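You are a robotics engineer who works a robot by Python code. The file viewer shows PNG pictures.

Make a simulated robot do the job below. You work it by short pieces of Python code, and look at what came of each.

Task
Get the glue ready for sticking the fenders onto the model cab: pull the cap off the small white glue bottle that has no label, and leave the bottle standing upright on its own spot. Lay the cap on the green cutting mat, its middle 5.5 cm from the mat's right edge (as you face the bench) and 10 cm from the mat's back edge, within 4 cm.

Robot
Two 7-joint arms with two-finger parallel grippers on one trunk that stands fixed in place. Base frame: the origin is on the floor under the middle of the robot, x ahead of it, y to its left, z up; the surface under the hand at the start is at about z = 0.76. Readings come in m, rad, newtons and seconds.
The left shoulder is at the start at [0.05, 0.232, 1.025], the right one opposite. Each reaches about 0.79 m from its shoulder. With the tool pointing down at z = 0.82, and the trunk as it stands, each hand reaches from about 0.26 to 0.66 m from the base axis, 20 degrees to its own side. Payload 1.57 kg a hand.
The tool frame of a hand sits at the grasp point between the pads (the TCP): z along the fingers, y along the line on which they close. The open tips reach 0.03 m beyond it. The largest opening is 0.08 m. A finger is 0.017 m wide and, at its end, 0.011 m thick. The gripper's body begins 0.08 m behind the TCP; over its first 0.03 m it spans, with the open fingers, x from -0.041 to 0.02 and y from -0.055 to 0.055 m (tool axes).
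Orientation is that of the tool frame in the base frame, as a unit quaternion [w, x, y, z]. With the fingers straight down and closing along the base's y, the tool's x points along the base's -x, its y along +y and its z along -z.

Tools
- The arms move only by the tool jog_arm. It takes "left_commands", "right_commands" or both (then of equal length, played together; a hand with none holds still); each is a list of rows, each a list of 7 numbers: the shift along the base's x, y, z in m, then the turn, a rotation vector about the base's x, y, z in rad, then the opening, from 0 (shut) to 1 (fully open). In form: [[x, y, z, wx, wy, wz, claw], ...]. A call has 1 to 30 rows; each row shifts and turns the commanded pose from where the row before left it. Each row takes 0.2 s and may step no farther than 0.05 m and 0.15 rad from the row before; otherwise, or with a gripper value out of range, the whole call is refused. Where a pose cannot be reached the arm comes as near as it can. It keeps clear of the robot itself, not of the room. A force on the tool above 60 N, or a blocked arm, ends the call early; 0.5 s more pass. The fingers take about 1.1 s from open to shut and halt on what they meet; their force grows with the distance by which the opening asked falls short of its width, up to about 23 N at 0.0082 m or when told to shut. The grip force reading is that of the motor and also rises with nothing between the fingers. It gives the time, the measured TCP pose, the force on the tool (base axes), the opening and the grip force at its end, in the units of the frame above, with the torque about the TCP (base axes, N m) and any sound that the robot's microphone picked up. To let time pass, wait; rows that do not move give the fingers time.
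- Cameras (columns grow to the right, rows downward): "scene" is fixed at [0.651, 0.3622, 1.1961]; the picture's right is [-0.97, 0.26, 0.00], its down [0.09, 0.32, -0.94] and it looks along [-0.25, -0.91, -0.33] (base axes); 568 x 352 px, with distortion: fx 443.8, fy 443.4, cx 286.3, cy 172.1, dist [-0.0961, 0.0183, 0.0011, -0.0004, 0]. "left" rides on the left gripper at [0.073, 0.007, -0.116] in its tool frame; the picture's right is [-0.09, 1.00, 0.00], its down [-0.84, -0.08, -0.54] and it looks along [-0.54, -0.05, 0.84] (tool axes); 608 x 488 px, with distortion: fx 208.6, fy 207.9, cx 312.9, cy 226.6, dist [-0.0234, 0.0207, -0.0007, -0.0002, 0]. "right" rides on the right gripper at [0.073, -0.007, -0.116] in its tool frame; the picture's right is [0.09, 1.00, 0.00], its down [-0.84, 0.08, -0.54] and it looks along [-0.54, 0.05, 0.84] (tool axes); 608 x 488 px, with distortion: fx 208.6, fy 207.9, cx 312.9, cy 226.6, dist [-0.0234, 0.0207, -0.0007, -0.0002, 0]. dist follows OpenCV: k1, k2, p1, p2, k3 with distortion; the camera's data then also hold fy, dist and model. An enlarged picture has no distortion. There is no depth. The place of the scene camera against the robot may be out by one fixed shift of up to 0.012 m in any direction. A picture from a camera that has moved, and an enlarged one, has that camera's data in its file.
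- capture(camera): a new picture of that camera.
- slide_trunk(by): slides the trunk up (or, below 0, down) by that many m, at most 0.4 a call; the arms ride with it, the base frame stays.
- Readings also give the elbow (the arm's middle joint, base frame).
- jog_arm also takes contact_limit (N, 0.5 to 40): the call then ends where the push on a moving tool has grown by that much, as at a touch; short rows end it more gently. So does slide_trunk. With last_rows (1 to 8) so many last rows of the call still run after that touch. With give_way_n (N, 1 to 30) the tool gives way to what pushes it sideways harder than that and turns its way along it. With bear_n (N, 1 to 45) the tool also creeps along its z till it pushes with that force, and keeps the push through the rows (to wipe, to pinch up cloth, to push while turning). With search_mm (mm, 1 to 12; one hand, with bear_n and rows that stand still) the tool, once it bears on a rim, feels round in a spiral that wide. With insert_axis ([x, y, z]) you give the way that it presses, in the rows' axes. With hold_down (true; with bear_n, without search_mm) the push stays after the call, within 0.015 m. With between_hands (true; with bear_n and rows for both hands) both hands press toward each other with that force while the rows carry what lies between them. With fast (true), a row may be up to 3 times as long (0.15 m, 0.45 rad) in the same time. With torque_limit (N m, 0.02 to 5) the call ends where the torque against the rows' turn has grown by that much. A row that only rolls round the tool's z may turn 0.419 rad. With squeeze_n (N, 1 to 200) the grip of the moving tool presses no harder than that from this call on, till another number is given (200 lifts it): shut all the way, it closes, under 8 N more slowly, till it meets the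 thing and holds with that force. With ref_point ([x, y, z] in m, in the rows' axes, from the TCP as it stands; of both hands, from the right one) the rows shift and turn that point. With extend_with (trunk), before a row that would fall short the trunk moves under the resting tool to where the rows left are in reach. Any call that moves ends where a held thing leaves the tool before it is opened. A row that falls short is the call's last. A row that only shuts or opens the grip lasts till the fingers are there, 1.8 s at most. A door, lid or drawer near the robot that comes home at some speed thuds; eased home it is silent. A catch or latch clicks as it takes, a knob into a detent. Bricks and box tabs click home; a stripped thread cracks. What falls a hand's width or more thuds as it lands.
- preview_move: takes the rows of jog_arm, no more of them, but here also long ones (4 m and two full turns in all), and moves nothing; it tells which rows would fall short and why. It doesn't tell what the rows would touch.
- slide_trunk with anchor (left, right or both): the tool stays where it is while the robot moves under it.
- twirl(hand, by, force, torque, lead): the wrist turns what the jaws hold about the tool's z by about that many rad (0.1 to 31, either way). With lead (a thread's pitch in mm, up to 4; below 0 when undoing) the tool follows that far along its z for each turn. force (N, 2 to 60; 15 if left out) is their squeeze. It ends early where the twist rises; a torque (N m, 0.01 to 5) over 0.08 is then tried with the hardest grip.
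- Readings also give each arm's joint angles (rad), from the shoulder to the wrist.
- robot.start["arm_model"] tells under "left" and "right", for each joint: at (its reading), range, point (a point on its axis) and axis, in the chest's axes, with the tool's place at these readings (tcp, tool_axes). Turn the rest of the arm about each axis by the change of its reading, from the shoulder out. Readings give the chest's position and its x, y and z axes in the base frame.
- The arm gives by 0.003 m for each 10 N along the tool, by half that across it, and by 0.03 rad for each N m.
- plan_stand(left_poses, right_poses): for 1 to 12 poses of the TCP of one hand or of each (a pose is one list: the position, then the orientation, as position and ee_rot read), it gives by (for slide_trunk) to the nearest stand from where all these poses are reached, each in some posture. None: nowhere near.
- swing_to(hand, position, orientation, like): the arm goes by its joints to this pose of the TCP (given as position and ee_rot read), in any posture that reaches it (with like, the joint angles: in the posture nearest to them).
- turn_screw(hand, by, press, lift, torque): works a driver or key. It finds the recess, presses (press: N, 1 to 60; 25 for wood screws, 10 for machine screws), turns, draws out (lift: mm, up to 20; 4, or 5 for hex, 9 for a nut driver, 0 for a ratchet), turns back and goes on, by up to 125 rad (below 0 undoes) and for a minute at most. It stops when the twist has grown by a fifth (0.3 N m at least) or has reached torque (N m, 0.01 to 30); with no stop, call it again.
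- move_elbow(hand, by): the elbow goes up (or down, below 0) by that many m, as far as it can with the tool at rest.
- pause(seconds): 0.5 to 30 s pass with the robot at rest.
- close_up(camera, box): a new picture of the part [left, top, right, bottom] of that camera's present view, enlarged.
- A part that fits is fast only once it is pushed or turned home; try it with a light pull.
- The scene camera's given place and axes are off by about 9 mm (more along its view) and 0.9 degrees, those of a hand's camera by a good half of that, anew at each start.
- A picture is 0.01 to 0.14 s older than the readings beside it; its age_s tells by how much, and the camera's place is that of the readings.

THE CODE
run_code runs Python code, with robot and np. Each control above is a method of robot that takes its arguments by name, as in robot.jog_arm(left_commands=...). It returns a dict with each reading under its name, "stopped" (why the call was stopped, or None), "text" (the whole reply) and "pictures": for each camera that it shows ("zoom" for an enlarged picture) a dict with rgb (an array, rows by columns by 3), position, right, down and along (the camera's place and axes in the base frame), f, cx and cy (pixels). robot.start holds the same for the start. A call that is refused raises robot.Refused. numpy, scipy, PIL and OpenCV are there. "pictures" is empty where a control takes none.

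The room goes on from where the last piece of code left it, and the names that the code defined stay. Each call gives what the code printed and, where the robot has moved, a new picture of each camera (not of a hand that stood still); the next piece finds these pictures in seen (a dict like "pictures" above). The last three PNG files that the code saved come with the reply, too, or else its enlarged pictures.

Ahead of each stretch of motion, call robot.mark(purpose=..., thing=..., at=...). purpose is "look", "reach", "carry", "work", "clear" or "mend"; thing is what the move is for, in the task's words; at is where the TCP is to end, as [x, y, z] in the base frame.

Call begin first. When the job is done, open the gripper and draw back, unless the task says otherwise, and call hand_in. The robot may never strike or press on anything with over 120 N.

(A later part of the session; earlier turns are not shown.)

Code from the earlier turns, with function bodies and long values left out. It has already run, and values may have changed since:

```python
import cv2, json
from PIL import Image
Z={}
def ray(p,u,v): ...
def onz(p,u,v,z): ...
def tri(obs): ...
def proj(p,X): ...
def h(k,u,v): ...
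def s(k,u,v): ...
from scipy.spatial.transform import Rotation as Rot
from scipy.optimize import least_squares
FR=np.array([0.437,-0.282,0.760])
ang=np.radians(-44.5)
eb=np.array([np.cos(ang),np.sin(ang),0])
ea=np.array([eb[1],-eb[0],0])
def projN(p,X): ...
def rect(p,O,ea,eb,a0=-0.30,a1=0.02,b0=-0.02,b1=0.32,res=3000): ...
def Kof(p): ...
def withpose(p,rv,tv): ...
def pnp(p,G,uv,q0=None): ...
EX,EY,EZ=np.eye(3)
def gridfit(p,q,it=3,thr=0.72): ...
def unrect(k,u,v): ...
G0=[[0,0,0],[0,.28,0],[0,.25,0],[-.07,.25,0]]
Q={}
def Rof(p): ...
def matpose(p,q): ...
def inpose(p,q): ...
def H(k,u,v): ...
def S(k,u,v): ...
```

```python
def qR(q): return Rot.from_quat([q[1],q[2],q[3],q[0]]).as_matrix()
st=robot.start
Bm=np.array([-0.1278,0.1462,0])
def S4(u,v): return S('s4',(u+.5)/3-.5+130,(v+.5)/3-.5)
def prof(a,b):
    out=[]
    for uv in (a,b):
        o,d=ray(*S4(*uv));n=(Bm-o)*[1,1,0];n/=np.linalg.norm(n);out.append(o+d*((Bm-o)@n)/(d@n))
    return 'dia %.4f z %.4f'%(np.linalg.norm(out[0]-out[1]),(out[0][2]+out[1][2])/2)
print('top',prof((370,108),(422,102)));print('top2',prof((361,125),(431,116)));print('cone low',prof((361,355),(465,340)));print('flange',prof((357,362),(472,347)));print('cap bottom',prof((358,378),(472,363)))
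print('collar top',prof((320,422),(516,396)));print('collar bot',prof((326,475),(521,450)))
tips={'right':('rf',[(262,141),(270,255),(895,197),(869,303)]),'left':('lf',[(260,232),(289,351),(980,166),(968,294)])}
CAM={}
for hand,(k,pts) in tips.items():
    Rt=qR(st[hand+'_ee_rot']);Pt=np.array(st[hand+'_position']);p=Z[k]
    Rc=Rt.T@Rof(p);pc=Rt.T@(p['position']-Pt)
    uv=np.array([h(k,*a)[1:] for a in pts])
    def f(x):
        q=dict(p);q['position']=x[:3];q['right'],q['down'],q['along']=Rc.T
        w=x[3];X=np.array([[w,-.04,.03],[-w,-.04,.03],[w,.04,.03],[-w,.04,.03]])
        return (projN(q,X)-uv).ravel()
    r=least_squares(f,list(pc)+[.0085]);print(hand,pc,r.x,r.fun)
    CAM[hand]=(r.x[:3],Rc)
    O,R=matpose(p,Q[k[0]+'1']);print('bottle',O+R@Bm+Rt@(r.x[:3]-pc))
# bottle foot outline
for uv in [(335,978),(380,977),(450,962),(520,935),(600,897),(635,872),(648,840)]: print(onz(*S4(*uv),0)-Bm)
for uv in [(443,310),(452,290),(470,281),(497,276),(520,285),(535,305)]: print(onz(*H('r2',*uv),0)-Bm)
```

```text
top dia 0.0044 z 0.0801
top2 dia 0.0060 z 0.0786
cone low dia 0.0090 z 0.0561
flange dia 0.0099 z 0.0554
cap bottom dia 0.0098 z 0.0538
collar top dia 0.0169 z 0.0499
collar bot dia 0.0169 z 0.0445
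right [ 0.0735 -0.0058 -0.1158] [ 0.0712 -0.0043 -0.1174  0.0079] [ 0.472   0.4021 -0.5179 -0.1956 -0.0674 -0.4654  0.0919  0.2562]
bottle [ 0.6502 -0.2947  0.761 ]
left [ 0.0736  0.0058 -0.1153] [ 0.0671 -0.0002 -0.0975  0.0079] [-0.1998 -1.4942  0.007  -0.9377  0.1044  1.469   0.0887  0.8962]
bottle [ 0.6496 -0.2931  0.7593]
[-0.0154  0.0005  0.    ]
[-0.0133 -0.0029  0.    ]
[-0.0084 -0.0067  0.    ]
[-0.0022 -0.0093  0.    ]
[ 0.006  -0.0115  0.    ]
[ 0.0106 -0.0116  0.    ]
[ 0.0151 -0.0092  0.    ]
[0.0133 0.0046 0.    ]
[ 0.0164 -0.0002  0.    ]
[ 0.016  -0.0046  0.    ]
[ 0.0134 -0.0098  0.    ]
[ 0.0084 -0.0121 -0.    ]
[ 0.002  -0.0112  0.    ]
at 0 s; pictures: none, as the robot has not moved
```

```python
def Rat(az,t):
    az,t=np.radians([az,t]);z=np.array([np.sin(t)*np.cos(az),np.sin(t)*np.sin(az),-np.cos(t)]);y=np.array([-np.sin(az),np.cos(az),0]);return np.array([np.cross(y,z),y,z]).T
def Rq(R):
    q=Rot.from_matrix(R).as_quat();return [q[3],q[0],q[1],q[2]]
def pose(P,R): return [float(a) for a in list(P)+Rq(R)]
# foot outline fit
pts=[onz(*S4(*uv),0)[:2]-Bm[:2] for uv in [(335,978),(380,977),(450,962),(520,935),(600,897),(635,872),(648,840)]]+[onz(*H('r2',*uv),0)[:2]-Bm[:2] for uv in [(443,310),(452,290),(470,281),(497,276),(520,285),(535,305)]]
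pts=np.array(pts)
def f(x):
    c,s_=np.cos(x[0]),np.sin(x[0]);u=pts@[c,s_];v=pts@[-s_,c];return (np.abs(u/x[1])**x[3]+np.abs(v/x[2])**x[3])**(1/x[3])-1
r=least_squares(f,[-.4,.016,.009,3]);print(r.x,np.degrees(r.x[0])-134.8+180)
B=np.array([0.650,-0.294,0.760])
for t in (50,60,70):
    R=Rat(-41,t);print('left in place',t,robot.plan_stand(left_poses=[pose(B+[0,0,.025]-.02*R[:,2],R)])['text'])
def path(P0,R0,P1,R1,c0,c1,n,via=None,ease=True,rot=(0,1),cl=(0,1)):
    C=[np.array(P0,float)]+[np.array(v,float) for v in (via or [])]+[np.array(P1,float)]
    def bez(u):
        c=C
        while len(c)>1: c=[a*(1-u)+b*u for a,b in zip(c[:-1],c[1:])]
        return c[0]
    w=Rot.from_matrix(R1@R0.T).as_rotvec();rows=[];pp=C[0];rp=0
    for i in range(1,n+1):
        u=i/n
        if ease: u=.25*u+.75*(3*u*u-2*u**3)
        p=bez(u);r=np.clip((u-rot[0])/(rot[1]-rot[0]),0,1);c=np.clip((u-cl[0])/(cl[1]-cl[0]),0,1)
        rows.append([float(a) for a in list(p-pp)+list(w*(r-rp))+[c0+(c1-c0)*c]]);pp=p;rp=r
    return rows
cmd={hd:[np.array(st[hd+'_position']),qR(st[hd+'_ee_rot']),1.0] for hd in ('left','right')}
Rg=Rat(22,30);Pg=B+[0,0,.0615]-.03*Rg[:,2];Ppre=Pg-.045*Rg[:,2]
rows=path(*cmd['right'][:2],Ppre,Rg,1,.4,14,via=[Ppre-.12*Rg[:,2]])
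print(robot.preview_move(right_commands=rows)['text'])
Hb=np.array([0.53,-0.25,0.835])
Rr=Rat(35,30);Rl=Rat(-55,72)
for hz in (.0615,.032):
    a=path(*cmd['right'][:2],Hb+[0,0,hz]-.03*Rr[:,2],Rr,1,.1 if hz>.05 else .45,16);b=path(*cmd['left'][:2],Hb+[0,0,.016]-.015*Rl[:,2],Rl,1,.4,16)
    r=robot.preview_move(right_commands=a,left_commands=b);print(r)
```

```text
[-0.3878  0.0169  0.0097  2.6413] 22.981834635648454
left in place 50 by: None
left in place 60 by: None
left in place 70 by: None
right hand would fall short: row 11, 12, 14 (row 11: joint 1, 7 at its end (1 is at the shoulder); short by 0.011 m and 0.035 rad; another posture of the arm reaches the last pose; with extend_with the robot looks for a place from which the rows are in reach)
{'stopped': None, 'text': 'right hand would fall short: row 15 (row 15: joint 1, 7 at its end (1 is at the shoulder); short by 0.01 m and 0.035 rad; another posture of the arm reaches the last pose; with extend_with the robot looks for a place from which the rows are in reach)', 'right hand would fall short': 'row 15 (row 15: joint 1, 7 at its end (1 is at the shoulder); short by 0.01 m and 0.035 rad; another posture of the arm reaches the last pose; with extend_with the robot looks for a place from which the rows are in reach)', 'pictures': {}}
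{'stopped': None, 'text': 'right hand would fall short: row 15 (row 15: joint 1, 7 at its end (1 is at the shoulder); short by 0.007 m and 0.017 rad; another posture of the arm reaches the last pose; with extend_with the robot looks for a place from which the rows are in reach)', 'right hand would fall short': 'row 15 (row 15: joint 1, 7 at its end (1 is at the shoulder); short by 0.007 m and 0.017 rad; another posture of the arm reaches the last pose; with extend_with the robot looks for a place from which the rows are in reach)', 'pictures': {}}
at 0 s; pictures: scene
```

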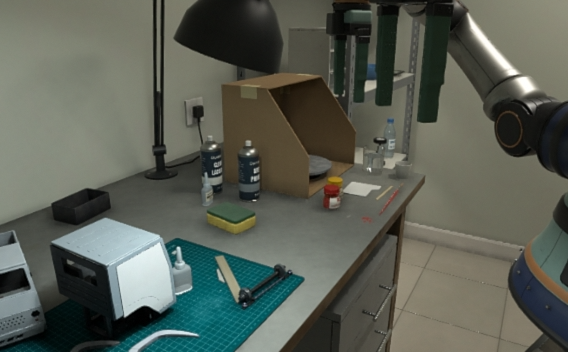

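```python
AM=st['arm_model']
def fk(hand,q,chest=np.array([0.0014,0.0008,1.0257]),full=False):
    m=AM[hand];R=np.eye(3);t=np.zeros(3);pts=[]
    for i in range(7):
        p=np.array(m['point'][i]);a=np.array(m['axis'][i]);a/=np.linalg.norm(a);pts.append(R@p+t+chest)
        Ri=Rot.from_rotvec(a*(q[i]-m['at'][i])).as_matrix();t=t+R@(p-Ri@p);R=R@Ri
    P=R@np.array(m['tcp'])+t+chest;Rt=R@np.array(m['tool_axes']).T
    return (P,Rt,pts) if full else (P,Rt)
def ik(hand,P,R,q0,chest=np.array([0.0014,0.0008,1.0257]),w=.003):
    lo,hi=np.array(AM[hand]['range']).T
    def f(q):
        p,r=fk(hand,q,chest);return np.r_[(p-P)*3,Rot.from_matrix(r@R.T).as_rotvec(),w*(q-q0)]
    r=least_squares(f,np.clip(q0,lo+1e-3,hi-1e-3),bounds=(lo,hi));return r.x,np.linalg.norm(r.fun[:6])
q0r=np.array(st['right_joint angles']);q0l=np.array(st['left_joint angles'])
for az in (-20,0,10,22):
  for t in (30,40):
    R=Rat(az,t);q,e=ik('right',B+[0,0,.0615]-.03*R[:,2],R,q0r);print(az,t,q,round(e,4),fk('right',q,full=True)[2][3])
Z['lamp_l']=robot.close_up(camera='left',box=[190,300,330,400])['pictures']['zoom']
Z['lamp_s']=robot.close_up(camera='scene',box=[130,0,330,124])['pictures']['zoom']
for k in ['lamp_l','lamp_s']: Image.fromarray(Z[k]['rgb']).save(k+'.png')
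```

```text
-20 30 [-1.1519  2.5656  0.8541  1.3241 -1.5889  0.933  -2.0168] 0.015 [ 0.2899 -0.3791  1.1175]
-20 40 [-1.1127  2.5656  0.7606  1.4841 -1.8878  0.8459 -1.692 ] 0.0 [ 0.2861 -0.3802  1.1253]
0 30 [-1.0568  2.5656  0.647   1.3179 -1.2596  0.6801 -2.5451] 0.0 [ 0.2801 -0.3816  1.1365]
0 40 [-1.0609  2.4515  0.6862  1.5116 -1.7472  0.5688 -2.1524] 0.0 [ 0.2642 -0.409   1.127 ]
10 30 [-1.0756  2.5191  0.6735  1.287  -1.1274  0.6634 -2.8648] 0.0 [ 0.2758 -0.3929  1.1291]
10 40 [-1.033   2.4347  0.6159  1.4742 -1.463   0.4339 -2.5626] 0.0 [ 0.2586 -0.4138  1.1303]
22 30 [-1.1519  2.3964  0.8717  1.3466 -1.272   0.7313 -3.002 ] 0.0695 [ 0.2639 -0.4198  1.1062]
22 40 [-1.1519  2.307   0.833   1.4357 -1.3278  0.5125 -3.002 ] 0.03 [ 0.2476 -0.4396  1.0983]
at 0 s; pictures: lamp_l.png, lamp_s.png
```

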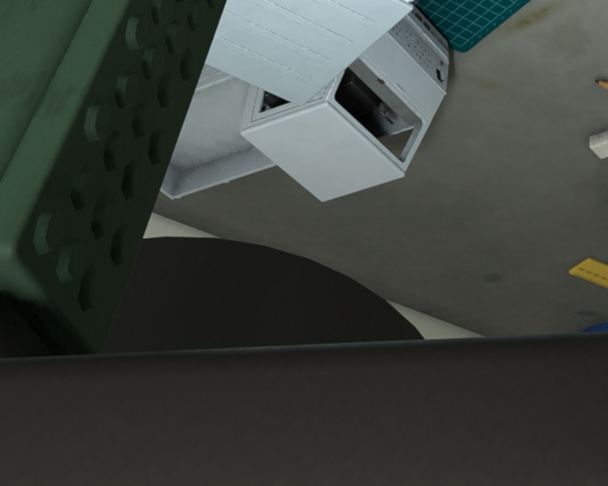

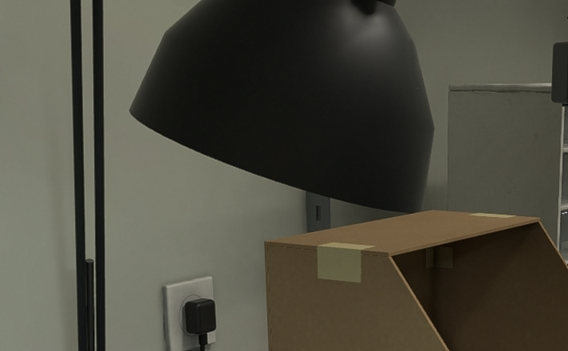

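```python
def fixcam(p,hand,rd):
    q=dict(p);Rt=qR(rd[hand+'_ee_rot']);q['position']=np.array(rd[hand+'_position'])+Rt@CAM[hand][0];q['right'],q['down'],q['along']=(Rt@CAM[hand][1]).T;return q
pl=fixcam(Z['lamp_l'],'left',st);ps=Z['lamp_s']
ol=[(145,238),(200,237),(270,248),(340,272),(400,310),(425,340)];os_=[(130,113),(160,134),(220,161),(300,187),(370,206),(405,211),(422,207)]
th=np.linspace(0,2*np.pi,1500)
def circ(x):
    n=np.array([x[4],x[5],1]);n/=np.linalg.norm(n);a=np.cross(n,EY);a/=np.linalg.norm(a);b=np.cross(n,a)
    return x[:3]+x[3]*(np.cos(th)[:,None]*a+np.sin(th)[:,None]*b)
def f(x):
    C=circ(x);a=projN(pl,C);b=projN(ps,C)
    return [np.linalg.norm(a-o,axis=1).min() for o in ol]+[np.linalg.norm(b-o,axis=1).min() for o in os_]+[b[:,0].min()-130,b[:,0].max()-423]
for d in (.5,.6,.7,.8):
    o,dr=ray(ps,276,160);r=least_squares(f,list(o+dr*d)+[d*.12,-.3,0],diff_step=1e-3);print(r.x,r.cost)
```

```text
[ 0.5794 -0.1511  1.1521  0.0648 -0.3736  0.0388] 138.34020339327515
[ 0.5796 -0.1506  1.1523  0.0646 -0.3785  0.0406] 137.10928449727422
[ 0.5809 -0.1432  1.1517  0.0639 -0.3948 -0.1028] 147.4955557802691
[ 0.5807 -0.1435  1.1515  0.0638 -0.394  -0.1002] 150.1974233348302
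at 0 s; pictures: none, as the robot has not moved
```

```python
Hb=np.array([0.53,-0.26,0.83])
for az in (-67,-55,-45):
  for t in (60,72,85):
    R=Rat(az,t);q,e=ik('left',Hb+[0,0,.016]-.015*R[:,2],R,q0l);print('L',az,t,q,round(e,4),fk('left',q,full=True)[2][3])
Tg=np.array([0.618,-0.383,0.760])
for nm,P,az in (('B',B+[0,0,.0615],5),('Bbody',B+[0,0,.032],5),('Bbody',B+[0,0,.032],12),('H',Hb+[0,0,.0615],5),('H',Hb+[0,0,.11],5),('Hre',Hb+[0,0,.032],23),('T',Tg+[0,0,.008],-5)):
    R=Rat(az,35);q,e=ik('right',P-.03*R[:,2],R,q0r);print(nm,az,q,round(e,4),fk('right',q,full=True)[2][3])
    rows=path(*cmd['right'][:2],P-.03*R[:,2],R,1,.4,16,via=[P-.15*R[:,2]])
    print('   ',robot.preview_move(right_commands=rows)['text'])
Rl=Rat(-67,72)
for hz,az in ((.0615,5),(.032,23)):
    Rr=Rat(az,35)
    a=path(*cmd['right'][:2],Hb+[0,0,hz]-.03*Rr[:,2],Rr,1,.1 if hz>.05 else .45,18);b=path(*cmd['left'][:2],Hb+[0,0,.016]-.015*Rl[:,2],Rl,1,.7,18)
    print(robot.preview_move(right_commands=a,left_commands=b)['text'])
```

```text
L -67 60 [ 1.4892 -0.1187 -1.6997  1.1031 -1.7263  0.3848 -2.9853] 0.0 [0.3404 0.1783 0.9995]
L -67 72 [ 1.3246 -0.0524 -1.6093  1.1671 -2.1081  0.2067 -2.8069] 0.0 [0.3355 0.1975 0.9535]
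L -67 85 [ 1.1127 -0.0434 -1.4616  1.1327 -2.1782  0.0056 -3.002 ] 0.0001 [0.3155 0.2003 0.8979]
L -55 60 [ 1.4896 -0.1442 -1.7045  1.2052 -2.3231  0.5326 -2.2873] 0.0 [0.3389 0.171  0.9997]
L -55 72 [ 1.208  -0.0827 -1.4895  1.2751 -2.8076  0.4892 -2.2205] 0.0001 [0.3249 0.1887 0.9236]
L -55 85 [ 0.7209 -0.1926 -0.9835  1.2475 -2.8623  0.3233 -2.9225] 0.0001 [0.2484 0.1602 0.8182]
L -45 60 [ 1.5346 -0.2089 -1.7665  1.2279 -2.5087  0.6919 -1.9354] 0.0 [0.3352 0.1526 1.0115]
L -45 72 [ 1.669  -0.256  -2.029   1.2763 -2.8623  0.6313 -1.3335] 0.0509 [0.3313 0.1409 1.0444]
L -45 85 [ 0.6824 -0.242  -0.8794  1.2206 -2.8623  0.3591 -3.002 ] 0.1388 [0.2393 0.1474 0.8147]
B 5 [-1.03    2.51    0.611   1.4088 -1.349   0.545  -2.5494] 0.0 [ 0.2694 -0.396   1.1375]
    every row is in reach
Bbody 5 [-1.0924  2.5191  0.6009  1.4006 -1.4124  0.4889 -2.4917] 0.0 [ 0.2773 -0.3938  1.1242]
    every row is in reach
Bbody 12 [-1.1149  2.4763  0.6355  1.369  -1.2564  0.4771 -2.7906] 0.0 [ 0.2731 -0.4038  1.1165]
    every row is in reach
H 5 [-0.6735  2.256   0.6598  1.9885 -1.6529  0.8303 -2.1753] 0.0 [ 0.1859 -0.4516  1.169 ]
    every row is in reach
H 5 [-0.5496  2.294   0.6509  1.9371 -1.4676  0.8802 -2.2964] 0.0 [ 0.1715 -0.4441  1.1914]
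    every row is in reach
Hre 23 [-0.7218  2.1692  0.6005  1.9301 -1.4718  0.656  -2.713 ] 0.0 [ 0.1796 -0.4683  1.1464]
    every row is in reach
T -5 [-1.0855  2.3192  0.5682  1.4757 -1.6483  0.509  -2.3008] 0.0 [ 0.2435 -0.4398  1.108 ]
    every row is in reach
every row is in reach
every row is in reach
at 0 s; pictures: scene
```

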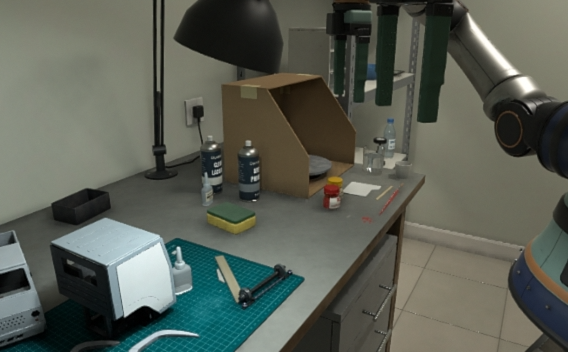

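```python
LOG=[]
def show(r):
    print('t',r['t'],'stopped',r['stopped'])
    for hd in ('left','right'):
        if hd+'_position' in r:
            R=qR(r[hd+'_ee_rot'])
            print(hd,np.array(r[hd+'_position']),'err',np.array(r[hd+'_position'])-cmd[hd][0],Rot.from_matrix(R@cmd[hd][1].T).as_rotvec(),'F',r[hd+'_wrist_force'],'T',r[hd+'_ft_torque'],'open',r[hd+'_opening'],'grip',r[hd+'_gripper_force'],'q',r[hd+'_joint angles'])
    print({k:v for k,v in r.items() if not k.startswith(('left_','right_')) and k not in ('text','pictures','t','stopped','chest axes')})
def jog(L=None,R=None,**kw):
    a={}
    if L is not None:a['left_commands']=L
    if R is not None:a['right_commands']=R
    r=robot.jog_arm(**a,**kw)
    for hd,rows in (('left',L),('right',R)):
        if rows is None: continue
        for w in rows:
            cmd[hd][0]=cmd[hd][0]+w[:3];cmd[hd][1]=Rot.from_rotvec(w[3:6]).as_matrix()@cmd[hd][1];cmd[hd][2]=w[6]
        if r['stopped']: cmd[hd][0]=np.array(r[hd+'_position']);cmd[hd][1]=qR(r[hd+'_ee_rot'])
    LOG.append(r);show(r);return r
def to(hd,P,R,c,n,**kw): return path(cmd[hd][0],cmd[hd][1],P,R,cmd[hd][2],c,n,**kw)
Rg=Rat(3,35);Pg=B+[0,0,.0615]-.03*Rg[:,2];Ppre=Pg-.035*Rg[:,2]
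rows=to('right',Ppre,Rg,.4,14,via=[Ppre-.12*Rg[:,2]])
pv=robot.preview_move(right_commands=rows)['text'];print(pv,np.linalg.norm(np.array(rows)[:,:3],axis=1).max())
if 'every row' in pv:
    robot.mark(purpose='reach',thing='cap of the unlabelled glue bottle',at=Pg.tolist())
    r1=jog(R=rows)
    Z['a1']=robot.close_up(camera='right',box=[190,100,430,292])['pictures']['zoom']
    Z['a2']=robot.close_up(camera='right',box=[255,150,365,238])['pictures']['zoom']
    Z['s5']=robot.close_up(camera='scene',box=[140,150,400,310])['pictures']['zoom']
    for k in ['a1','a2']:
        Image.fromarray(Z[k]['rgb']).resize((1216,976),Image.LANCZOS).save(k+'.png')
    Image.fromarray(Z['s5']['rgb']).save('s5.png')
```

```text
every row is in reach 0.0380229710004398
t 3.2 stopped None
left [ 0.4067 -0.0559  1.1258] err [ 0.     -0.0001  0.    ] [0. 0. 0.] F [0.3, 0.7, 0.7] T [-0.03, 0.03, -0.01] open 0.0801 grip 0.2 q [2.248, -0.183, -1.478, 0.745, -1.052, 2.009, -2.061]
right [ 0.6113 -0.2963  0.8738] err [-0.0015 -0.0003 -0.0009] [ 0.0033  0.0016 -0.0031] F [-0.8, 0.2, 0.1] T [0.0, -0.01, -0.01] open 0.0331 grip 0.2 q [-0.923, 2.466, 0.609, 1.52, -1.41, 0.618, -2.445]
{"right joints allow a turn about the tool's z of": [5.411, -0.524], 'trunk travel left (down, up)': [-0.194, 0.249], 'chest position': [0.0014, 0.0008, 1.0258]}
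at 3 s; pictures: scene, right, a1.png, a2.png, s5.png
```

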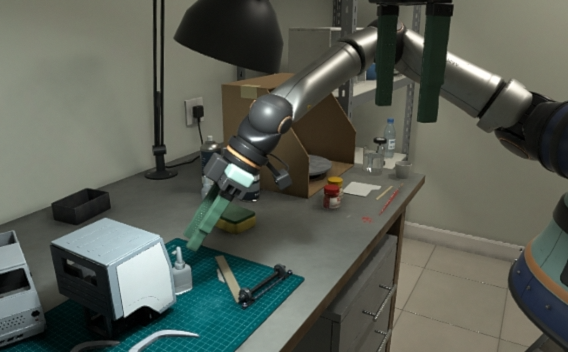

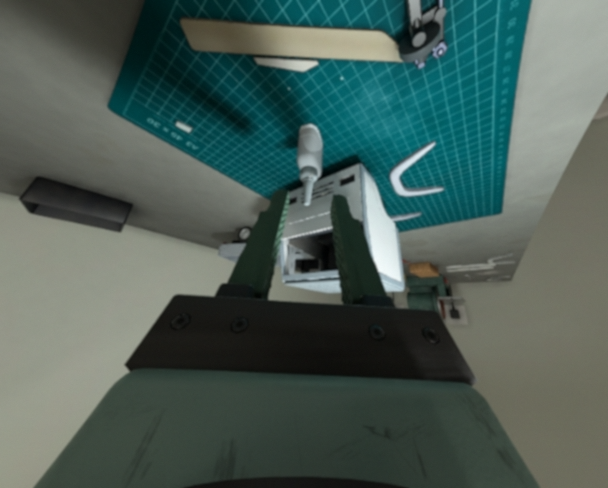

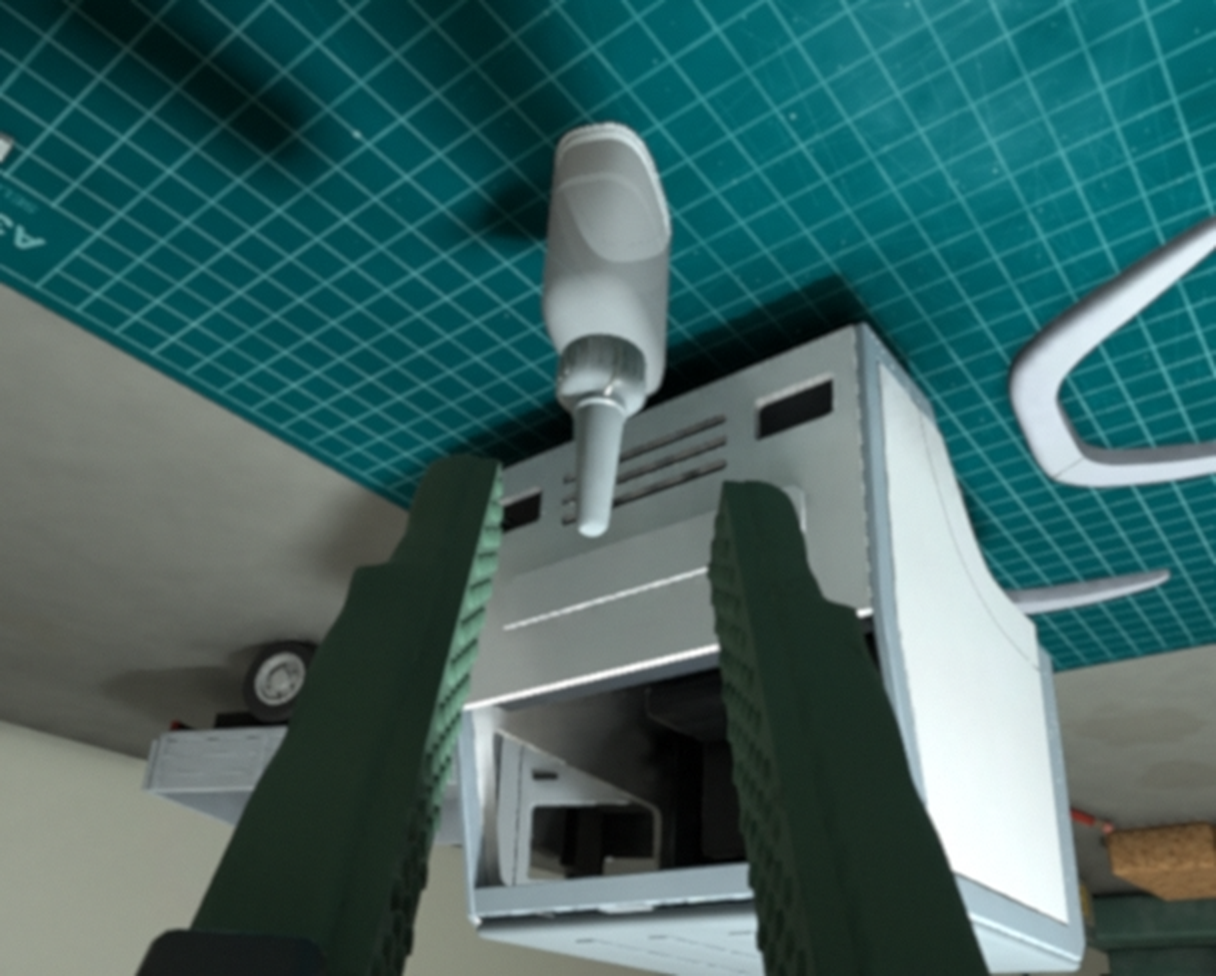

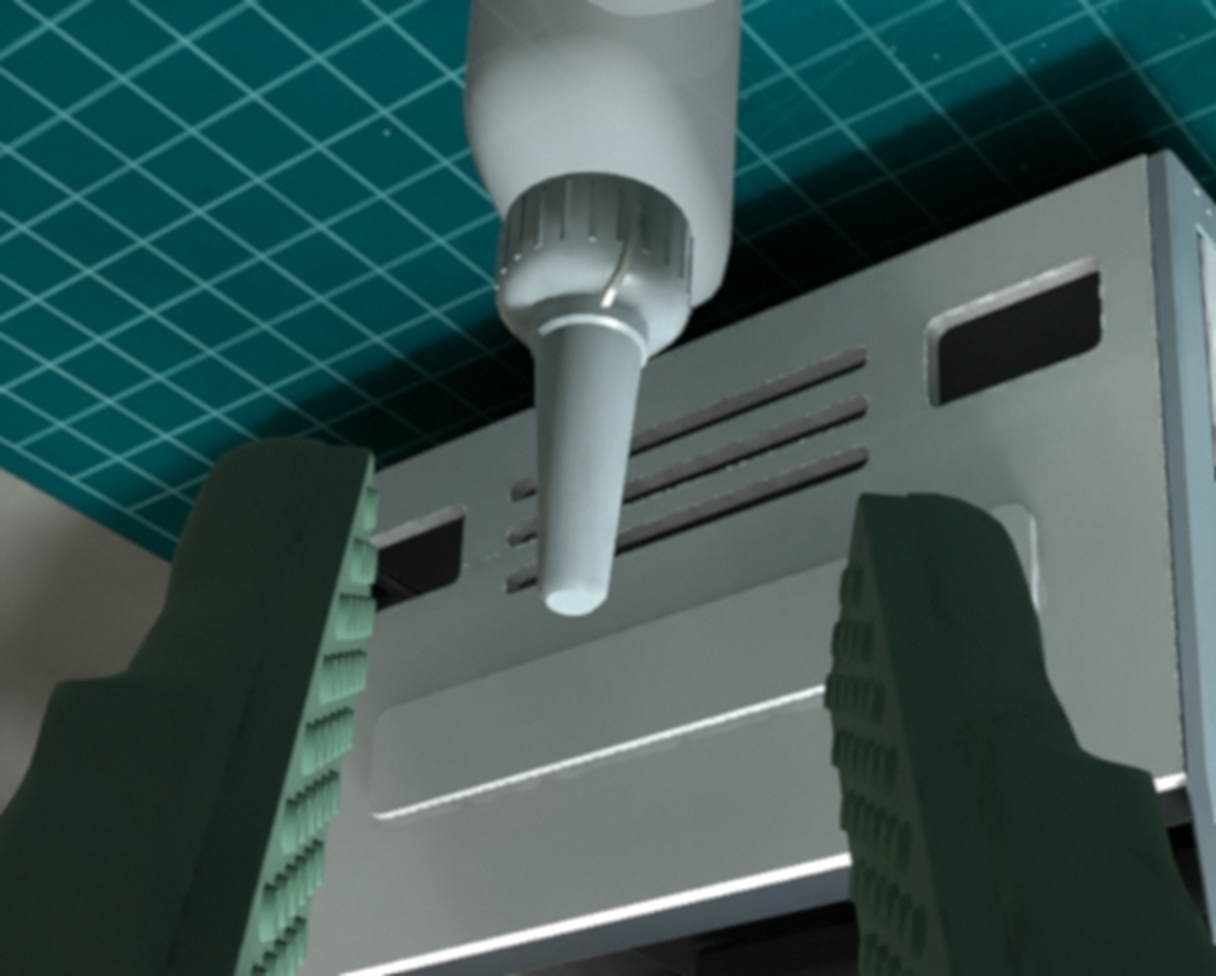

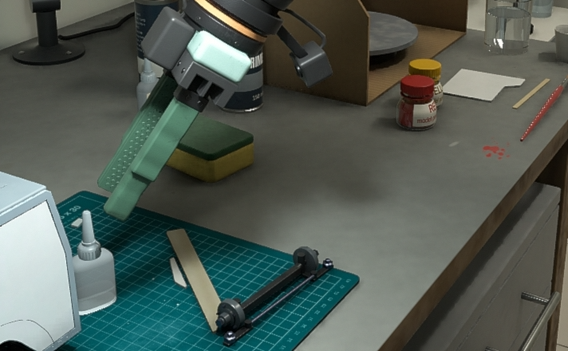

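```python
Rm=Rot.from_euler('z',-134.8,degrees=True).as_matrix();Om=B-Rm@Bm
def tomat(p):
    q=dict(p);q['position']=Rm.T@(p['position']-Om);q['right'],q['down'],q['along']=(Rm.T@Rof(p)).T;return q
def frommat(p):
    q=dict(p);q['position']=Rm@p['position']+Om;q['right'],q['down'],q['along']=(Rm@Rof(p)).T;return q
Z['a3']=robot.close_up(camera='right',box=[150,10,470,240])['pictures']['zoom']
Q['a3']=gridfit(Z['a3'],tomat(fixcam(Z['a3'],'right',r1)),4)
A2=inpose(Z['a2'],Q['a3'])
def hh(p,u,v): return (p,(u+.5)/2-.5,(v+.5)*486/976-.5)
print('tip',tri([hh(A2,574,601),S4(396,105)]),'base',tri([hh(A2,591,352),S4(414,355)]))
OBS=[('right',Z['r1'],st,Q['r1']),('right',Z['a3'],r1,Q['a3']),('left',Z['l1'],st,Q['l1'])]
NOM={hd:CAM[hd][1].copy() for hd in CAM}
TIP=[(hd,Z[k],.08,np.array([h(k,*a)[1:] for a in pts]),[0,1,2,3]) for hd,(k,pts) in tips.items()]+[('right',Z['a2'],.0331,np.array([h('a2',372,449)[1:],h('a2',861,494)[1:]]),[0,2])]
def calib():
    global Om,Rm
    def un(x): return {'right':(x[:3],Rot.from_rotvec(x[3:6]).as_matrix()@NOM['right']),'left':(x[6:9],Rot.from_rotvec(x[9:12]).as_matrix()@NOM['left'])},x[12:15],Rot.from_euler('z',x[15]).as_matrix()
    def f(x):
        C,O,R=un(x);res=[]
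        for hd,p,rd,q in OBS:
            Rt=qR(rd[hd+'_ee_rot']);pos=np.array(rd[hd+'_position'])+Rt@C[hd][0];Rc=Rt@C[hd][1]
            res+=list((pos-(O+R@q['position']))/.0007)+list(Rot.from_matrix(Rc@(R@Rof(q)).T).as_rotvec()/.002)
        for hd,p,op,uv,ix in TIP:
            q=dict(p);q['position']=C[hd][0];q['right'],q['down'],q['along']=C[hd][1].T
            w=x[16];y=op/2+x[17];z=x[18];X=np.array([[w,-y,z],[-w,-y,z],[w,y,z],[-w,y,z]])[ix]
            res+=list((projN(q,X)-uv).ravel()/p['f']/.001)
        res+=list(x[3:6]/.01)+list(x[9:12]/.01)+[x[17]/.001,(x[18]-.03)/.002]
        return np.array(res)
    x0=np.r_[CAM['right'][0],0,0,0,CAM['left'][0],0,0,0,Om,np.radians(-134.8),.008,0,.03]
    r=least_squares(f,x0,x_scale=.001);print(r.x);print(np.round(r.fun,1))
    C,Om,Rm=un(r.x);CAM.update(C);print('bottle',Om+Rm@Bm)
calib()
pc=fixcam(Z['a3'],'right',r1);O,R=matpose(pc,Q['a3']);print('from this view',O+R@(Bm+[0,0,.06]))
```

```text
n 458 rms 0.11703233450131827
tip (array([-0.1277,  0.1461,  0.0801]), [0.0, 0.0]) base (array([-0.128 ,  0.1463,  0.0556]), [0.0003, 0.0003])
[ 0.0717 -0.0038 -0.121   0.0037  0.0053  0.0003  0.0681  0.0002 -0.1002
 -0.0003  0.0011  0.0068  0.453  -0.2829  0.7617 -2.3561  0.008   0.0007
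  0.0296]
[ 0.2 -0.4  0.   0.1 -0.6  0.2  0.2 -0.6 -0.3  0.   0.4 -0.6 -0.5  1.
  0.3  0.6  0.1  0.1  1.  -0.1 -0.6 -0.5 -0.1 -0.9  0.1  0.9 -0.5 -0.4
  0.4  0.  -0.2  0.6  0.6 -0.3 -0.3  0.8 -0.4 -0.2  0.4  0.5  0.  -0.
  0.1  0.7  0.7 -0.2]
bottle [ 0.6468 -0.2959  0.7617]
from this view [ 0.6469 -0.2965  0.8214]
at 3 s; pictures: 036_zoom.png
```

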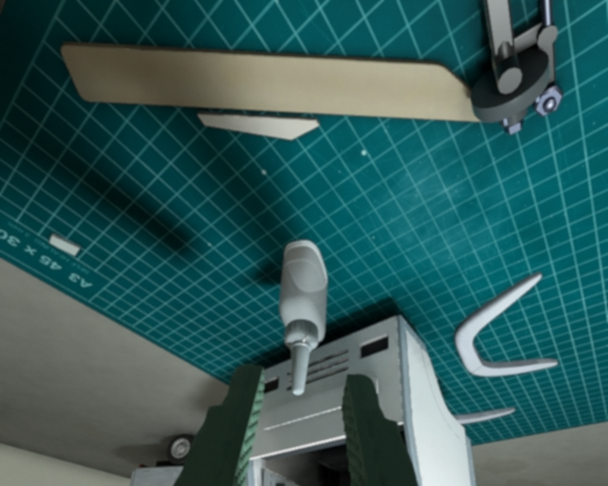

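```python
B=np.array([0.6469,-0.2964,0.7615])
Pg=B+[0,0,.0615]-.03*Rg[:,2]
rows=to('right',Pg+[.001,.0002,.0004],Rg,.25,5)
r2=jog(R=rows)
Z['b2']=robot.close_up(camera='right',box=[255,150,365,238])['pictures']['zoom']
Z['b3']=robot.close_up(camera='right',box=[150,10,470,240])['pictures']['zoom']
Z['s6']=robot.close_up(camera='scene',box=[140,232,235,298])['pictures']['zoom']
Q['b3']=gridfit(Z['b3'],tomat(fixcam(Z['b3'],'right',r2)),4)
OBS.append(('right',Z['b3'],r2,Q['b3']));calib()
pc=fixcam(Z['b3'],'right',r2);O,R=matpose(pc,Q['b3']);X=O+R@(Bm+[0,0,.0615]);print('cap point',X,'in tool',qR(r2['right_ee_rot']).T@(X-r2['right_position']))
def big(k,s=2): Image.fromarray(cv2.resize(Z[k]['rgb'],None,fx=s,fy=s,interpolation=cv2.INTER_CUBIC)).save(k+'.png')
big('b2');big('s6')
```

```text
t 4.5 stopped None
left [ 0.4068 -0.0558  1.1258] err [0.0001 0.     0.    ] [0. 0. 0.] F [-0.3, -0.1, 0.3] T [-0.04, 0.0, -0.05] open 0.0801 grip 0.0 q [2.248, -0.183, -1.478, 0.745, -1.052, 2.009, -2.061]
right [ 0.6306 -0.2962  0.8472] err [-0.0001  0.0009 -0.0008] [ 0.0045  0.0055 -0.0006] F [0.1, 0.1, -0.9] T [0.0, 0.02, -0.01] open 0.0218 grip 0.0 q [-1.028, 2.508, 0.627, 1.417, -1.391, 0.574, -2.48]
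{"right joints allow a turn about the tool's z of": [5.411, -0.524], 'trunk travel left (down, up)': [-0.194, 0.249], 'chest position': [0.0015, 0.0008, 1.0258]}
n 379 rms 0.12167717711631759
[ 0.0719 -0.0037 -0.1213  0.0042  0.0045  0.0001  0.0681  0.0002 -0.1006
 -0.0003  0.0011  0.0068  0.453  -0.2828  0.762  -2.356   0.008   0.0007
  0.0292]
[-0.  -0.4  0.2 -0.2 -1.   0.3 -0.3 -0.6 -0.3 -0.3 -0.  -0.7 -0.5  0.9
  0.5  0.5  0.1  0.1  0.7  0.  -0.3  0.7  1.   0.1  1.1 -0.2 -0.6 -0.7
 -0.2 -0.8  0.1  1.  -0.6 -0.4  0.4  0.  -0.2  0.6  0.6 -0.3 -0.2  0.8
 -0.4 -0.2  0.4  0.5  0.  -0.   0.1  0.7  0.7 -0.4]
bottle [ 0.6468 -0.2958  0.762 ]
cap point [ 0.6471 -0.2956  0.823 ] in tool [ 0.0002 -0.0004  0.0293]
at 5 s; pictures: scene, right, b2.png, s6.png
```

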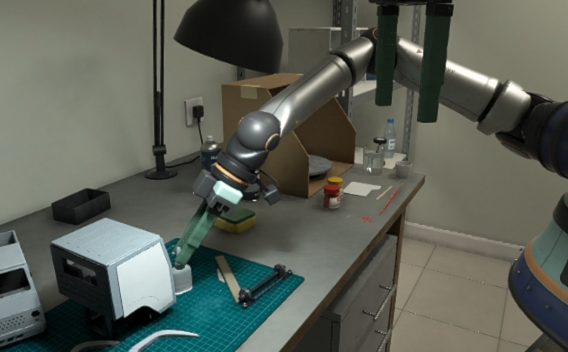

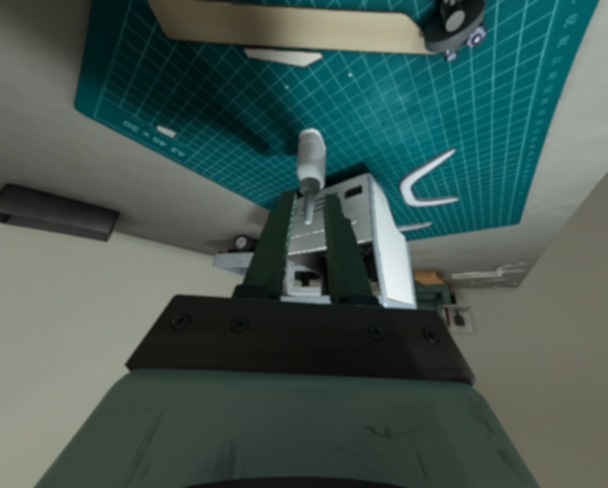

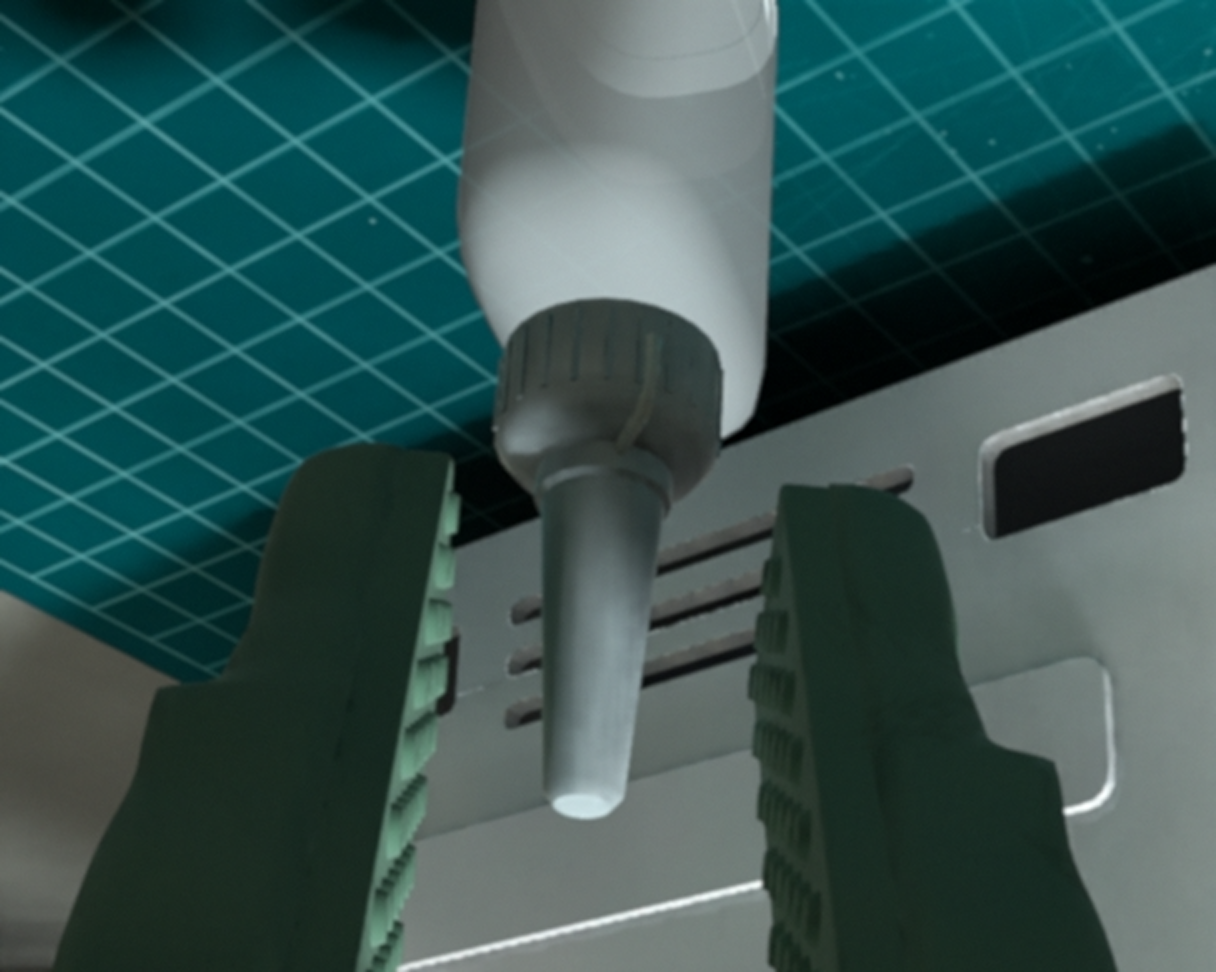

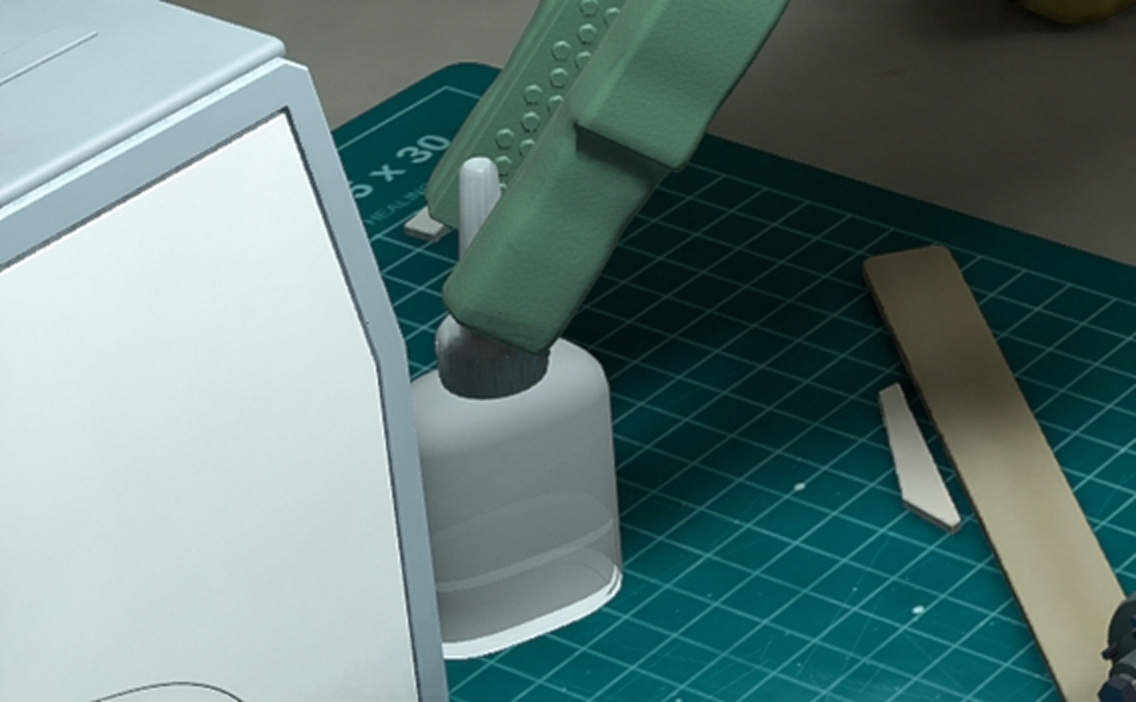

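```python
r3=jog(R=[[0,0,0,0,0,0,0]],squeeze_n=22)
Z['c2']=robot.close_up(camera='right',box=[245,120,385,232])['pictures']['zoom']
Z['s7']=robot.close_up(camera='scene',box=[140,232,235,298])['pictures']['zoom']
big('c2');big('s7')
Hb=np.array([0.50,-0.28,0.83])
Rl=Rat(-58,68);Rr=Rat(12,35)
PL=Hb+[0,0,.017]-.016*Rl[:,2];PLpre=PL-.05*Rl[:,2];PR=Hb+[0,0,.0615]-.0293*Rr[:,2]
n=22
rr=to('right',PR,Rr,0,n,via=[cmd['right'][0]+[-.01,0,.07]])
ll=to('left',PLpre,Rl,.7,n,via=[PLpre-.08*Rl[:,2]])
print(robot.preview_move(left_commands=ll,right_commands=rr)['text'],np.linalg.norm(np.array(ll)[:,3:6],axis=1).max())
P=cmd['left'][0].copy();R=cmd['left'][1].copy();q=q0l.copy()
for w in ll:
    P=P+w[:3];R=Rot.from_rotvec(w[3:6]).as_matrix()@R;q,e=ik('left',P,R,q);pts_=fk('left',q,full=True)[2];print(P,q,round(e,3),pts_[3],pts_[5])
R_=Rat(32,35);print(ik('right',Hb+[0,0,.032]-.03*R_[:,2],R_,np.array(r3['right_joint angles'])))
```

```text
t 5.3 stopped None
left [ 0.4067 -0.0558  1.1258] err [0. 0. 0.] [0. 0. 0.] F [0.1, 0.1, -0.5] T [0.01, -0.01, -0.01] open 0.0801 grip 0.1 q [2.248, -0.183, -1.478, 0.745, -1.052, 2.009, -2.061]
right [ 0.6306 -0.2962  0.8473] err [-0.0001  0.0009 -0.0007] [ 0.0045  0.0055 -0.0006] F [-1.1, -0.1, 0.5] T [0.01, -0.01, -0.01] open 0.0079 grip 22.9 q [-1.026, 2.508, 0.627, 1.417, -1.391, 0.574, -2.48]
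{"right joints allow a turn about the tool's z of": [5.411, -0.524], 'trunk travel left (down, up)': [-0.194, 0.249], 'chest position': [0.0014, 0.0008, 1.0258]}
every row is in reach 0.09473941497277484
[ 0.4074 -0.0593  1.1187] [ 2.237  -0.1595 -1.4751  0.8149 -1.057   1.9684 -2.0403] 0.0 [0.2764 0.1665 1.205 ] [ 0.4038 -0.0573  1.3287]
[ 0.4085 -0.0645  1.1081] [ 2.2209 -0.1363 -1.475   0.89   -1.0714  1.913  -2.0248] 0.0 [0.2804 0.1732 1.2022] [ 0.3995 -0.0594  1.3178]
[ 0.4099 -0.0713  1.0945] [ 2.2005 -0.1113 -1.4768  0.9771 -1.0947  1.8438 -2.0096] 0.0 [0.2851 0.1804 1.1983] [ 0.3939 -0.0618  1.3037]
[ 0.4117 -0.0795  1.0785] [ 2.1765 -0.087  -1.4816  1.0695 -1.1282  1.7641 -1.9958] 0.0 [0.2902 0.1875 1.1933] [ 0.3874 -0.0645  1.2866]
[ 0.4138 -0.0887  1.0608] [ 2.1498 -0.065  -1.4902  1.1627 -1.1725  1.6767 -1.9835] 0.0 [0.2955 0.1939 1.1872] [ 0.3803 -0.067   1.267 ]
[ 0.4163 -0.0987  1.042 ] [ 2.1211 -0.0461 -1.5034  1.2534 -1.228   1.5838 -1.9721] 0.0 [0.3007 0.1994 1.1802] [ 0.3729 -0.0693  1.2454]
[ 0.4191 -0.1094  1.0227] [ 2.091  -0.0307 -1.5218  1.3389 -1.2946  1.4874 -1.9606] 0.0 [0.3058 0.2039 1.1726] [ 0.3656 -0.0711  1.2222]
[ 0.4221 -0.1204  1.0035] [ 2.0601 -0.019  -1.5457  1.4174 -1.3726  1.3894 -1.948 ] 0.0 [0.3108 0.2073 1.1644] [ 0.3586 -0.0724  1.1978]
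[ 0.4254 -0.1315  0.9847] [ 2.0289 -0.0107 -1.575   1.487  -1.4617  1.2913 -1.933 ] 0.0 [0.3154 0.2097 1.1558] [ 0.3524 -0.0731  1.1727]
[ 0.429  -0.1427  0.9668] [ 1.9974 -0.0058 -1.609   1.5465 -1.5618  1.1952 -1.9148] 0.0 [0.3198 0.2112 1.1468] [ 0.3472 -0.0732  1.1474]
[ 0.4327 -0.1536  0.9502] [ 1.9652 -0.0038 -1.6463  1.5948 -1.6728  1.103  -1.8924] 0.0 [0.3238 0.2118 1.1375] [ 0.3432 -0.0728  1.1222]
[ 0.4366 -0.1641  0.9351] [ 1.9313 -0.0039 -1.6846  1.6314 -1.794   1.0172 -1.8661] 0.0 [0.3277 0.2119 1.1275] [ 0.3406 -0.072   1.0976]
[ 0.4405 -0.1742  0.9217] [ 1.8944 -0.0053 -1.7209  1.6563 -1.9241  0.9402 -1.8372] 0.0 [0.3315 0.2116 1.1165] [ 0.3395 -0.0709  1.0741]
[ 0.4445 -0.1837  0.9101] [ 1.8531 -0.0067 -1.7521  1.6699 -2.0596  0.8735 -1.8089] 0.0 [0.3352 0.2112 1.1043] [ 0.3397 -0.0696  1.0519]
[ 0.4484 -0.1924  0.9003] [ 1.8074 -0.0072 -1.7763  1.6733 -2.1952  0.8166 -1.7851] 0.0 [0.3386 0.2112 1.0908] [ 0.3412 -0.0683  1.0315]
[ 0.4522 -0.2003  0.8922] [ 1.7592 -0.0063 -1.7928  1.6681 -2.325   0.7669 -1.7686] 0.0 [0.3414 0.2115 1.0765] [ 0.3438 -0.067   1.0129]
[ 0.4558 -0.2074  0.8857] [ 1.7108 -0.0043 -1.8023  1.6561 -2.4439  0.7218 -1.7596] 0.0 [0.3436 0.2122 1.0623] [ 0.3473 -0.0659  0.9966]
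[ 0.4591 -0.2136  0.8808] [ 1.6652 -0.0017 -1.8061  1.6395 -2.5488  0.6798 -1.7567] 0.0 [0.345  0.2129 1.0488] [ 0.3512 -0.0649  0.9825]
[ 0.462  -0.2188  0.8771] [ 1.6243  0.0008 -1.8055  1.6209 -2.6378  0.6411 -1.7578] 0.0 [0.3458 0.2137 1.0368] [ 0.3552 -0.0642  0.9708]
[ 0.4644 -0.223   0.8744] [ 1.5899  0.0028 -1.8021  1.6025 -2.7098  0.6068 -1.7608] 0.0 [0.346  0.2143 1.0268] [ 0.359  -0.0636  0.9616]
[ 0.4663 -0.2261  0.8727] [ 1.5634  0.0043 -1.7977  1.5867 -2.7637  0.5792 -1.7642] 0.0 [0.346  0.2147 1.0191] [ 0.3621 -0.0633  0.9548]
[ 0.4676 -0.2281  0.8717] [ 1.546   0.0051 -1.794   1.5756 -2.7985  0.5603 -1.7668] 0.0 [0.3459 0.2149 1.014 ] [ 0.3643 -0.063   0.9504]
(array([-1.1519,  1.8503,  1.2017,  1.9769, -1.537 ,  0.9528, -3.002 ]), np.float64(0.01153791767678408))
at 5 s; pictures: scene, right, c2.png, s7.png
```

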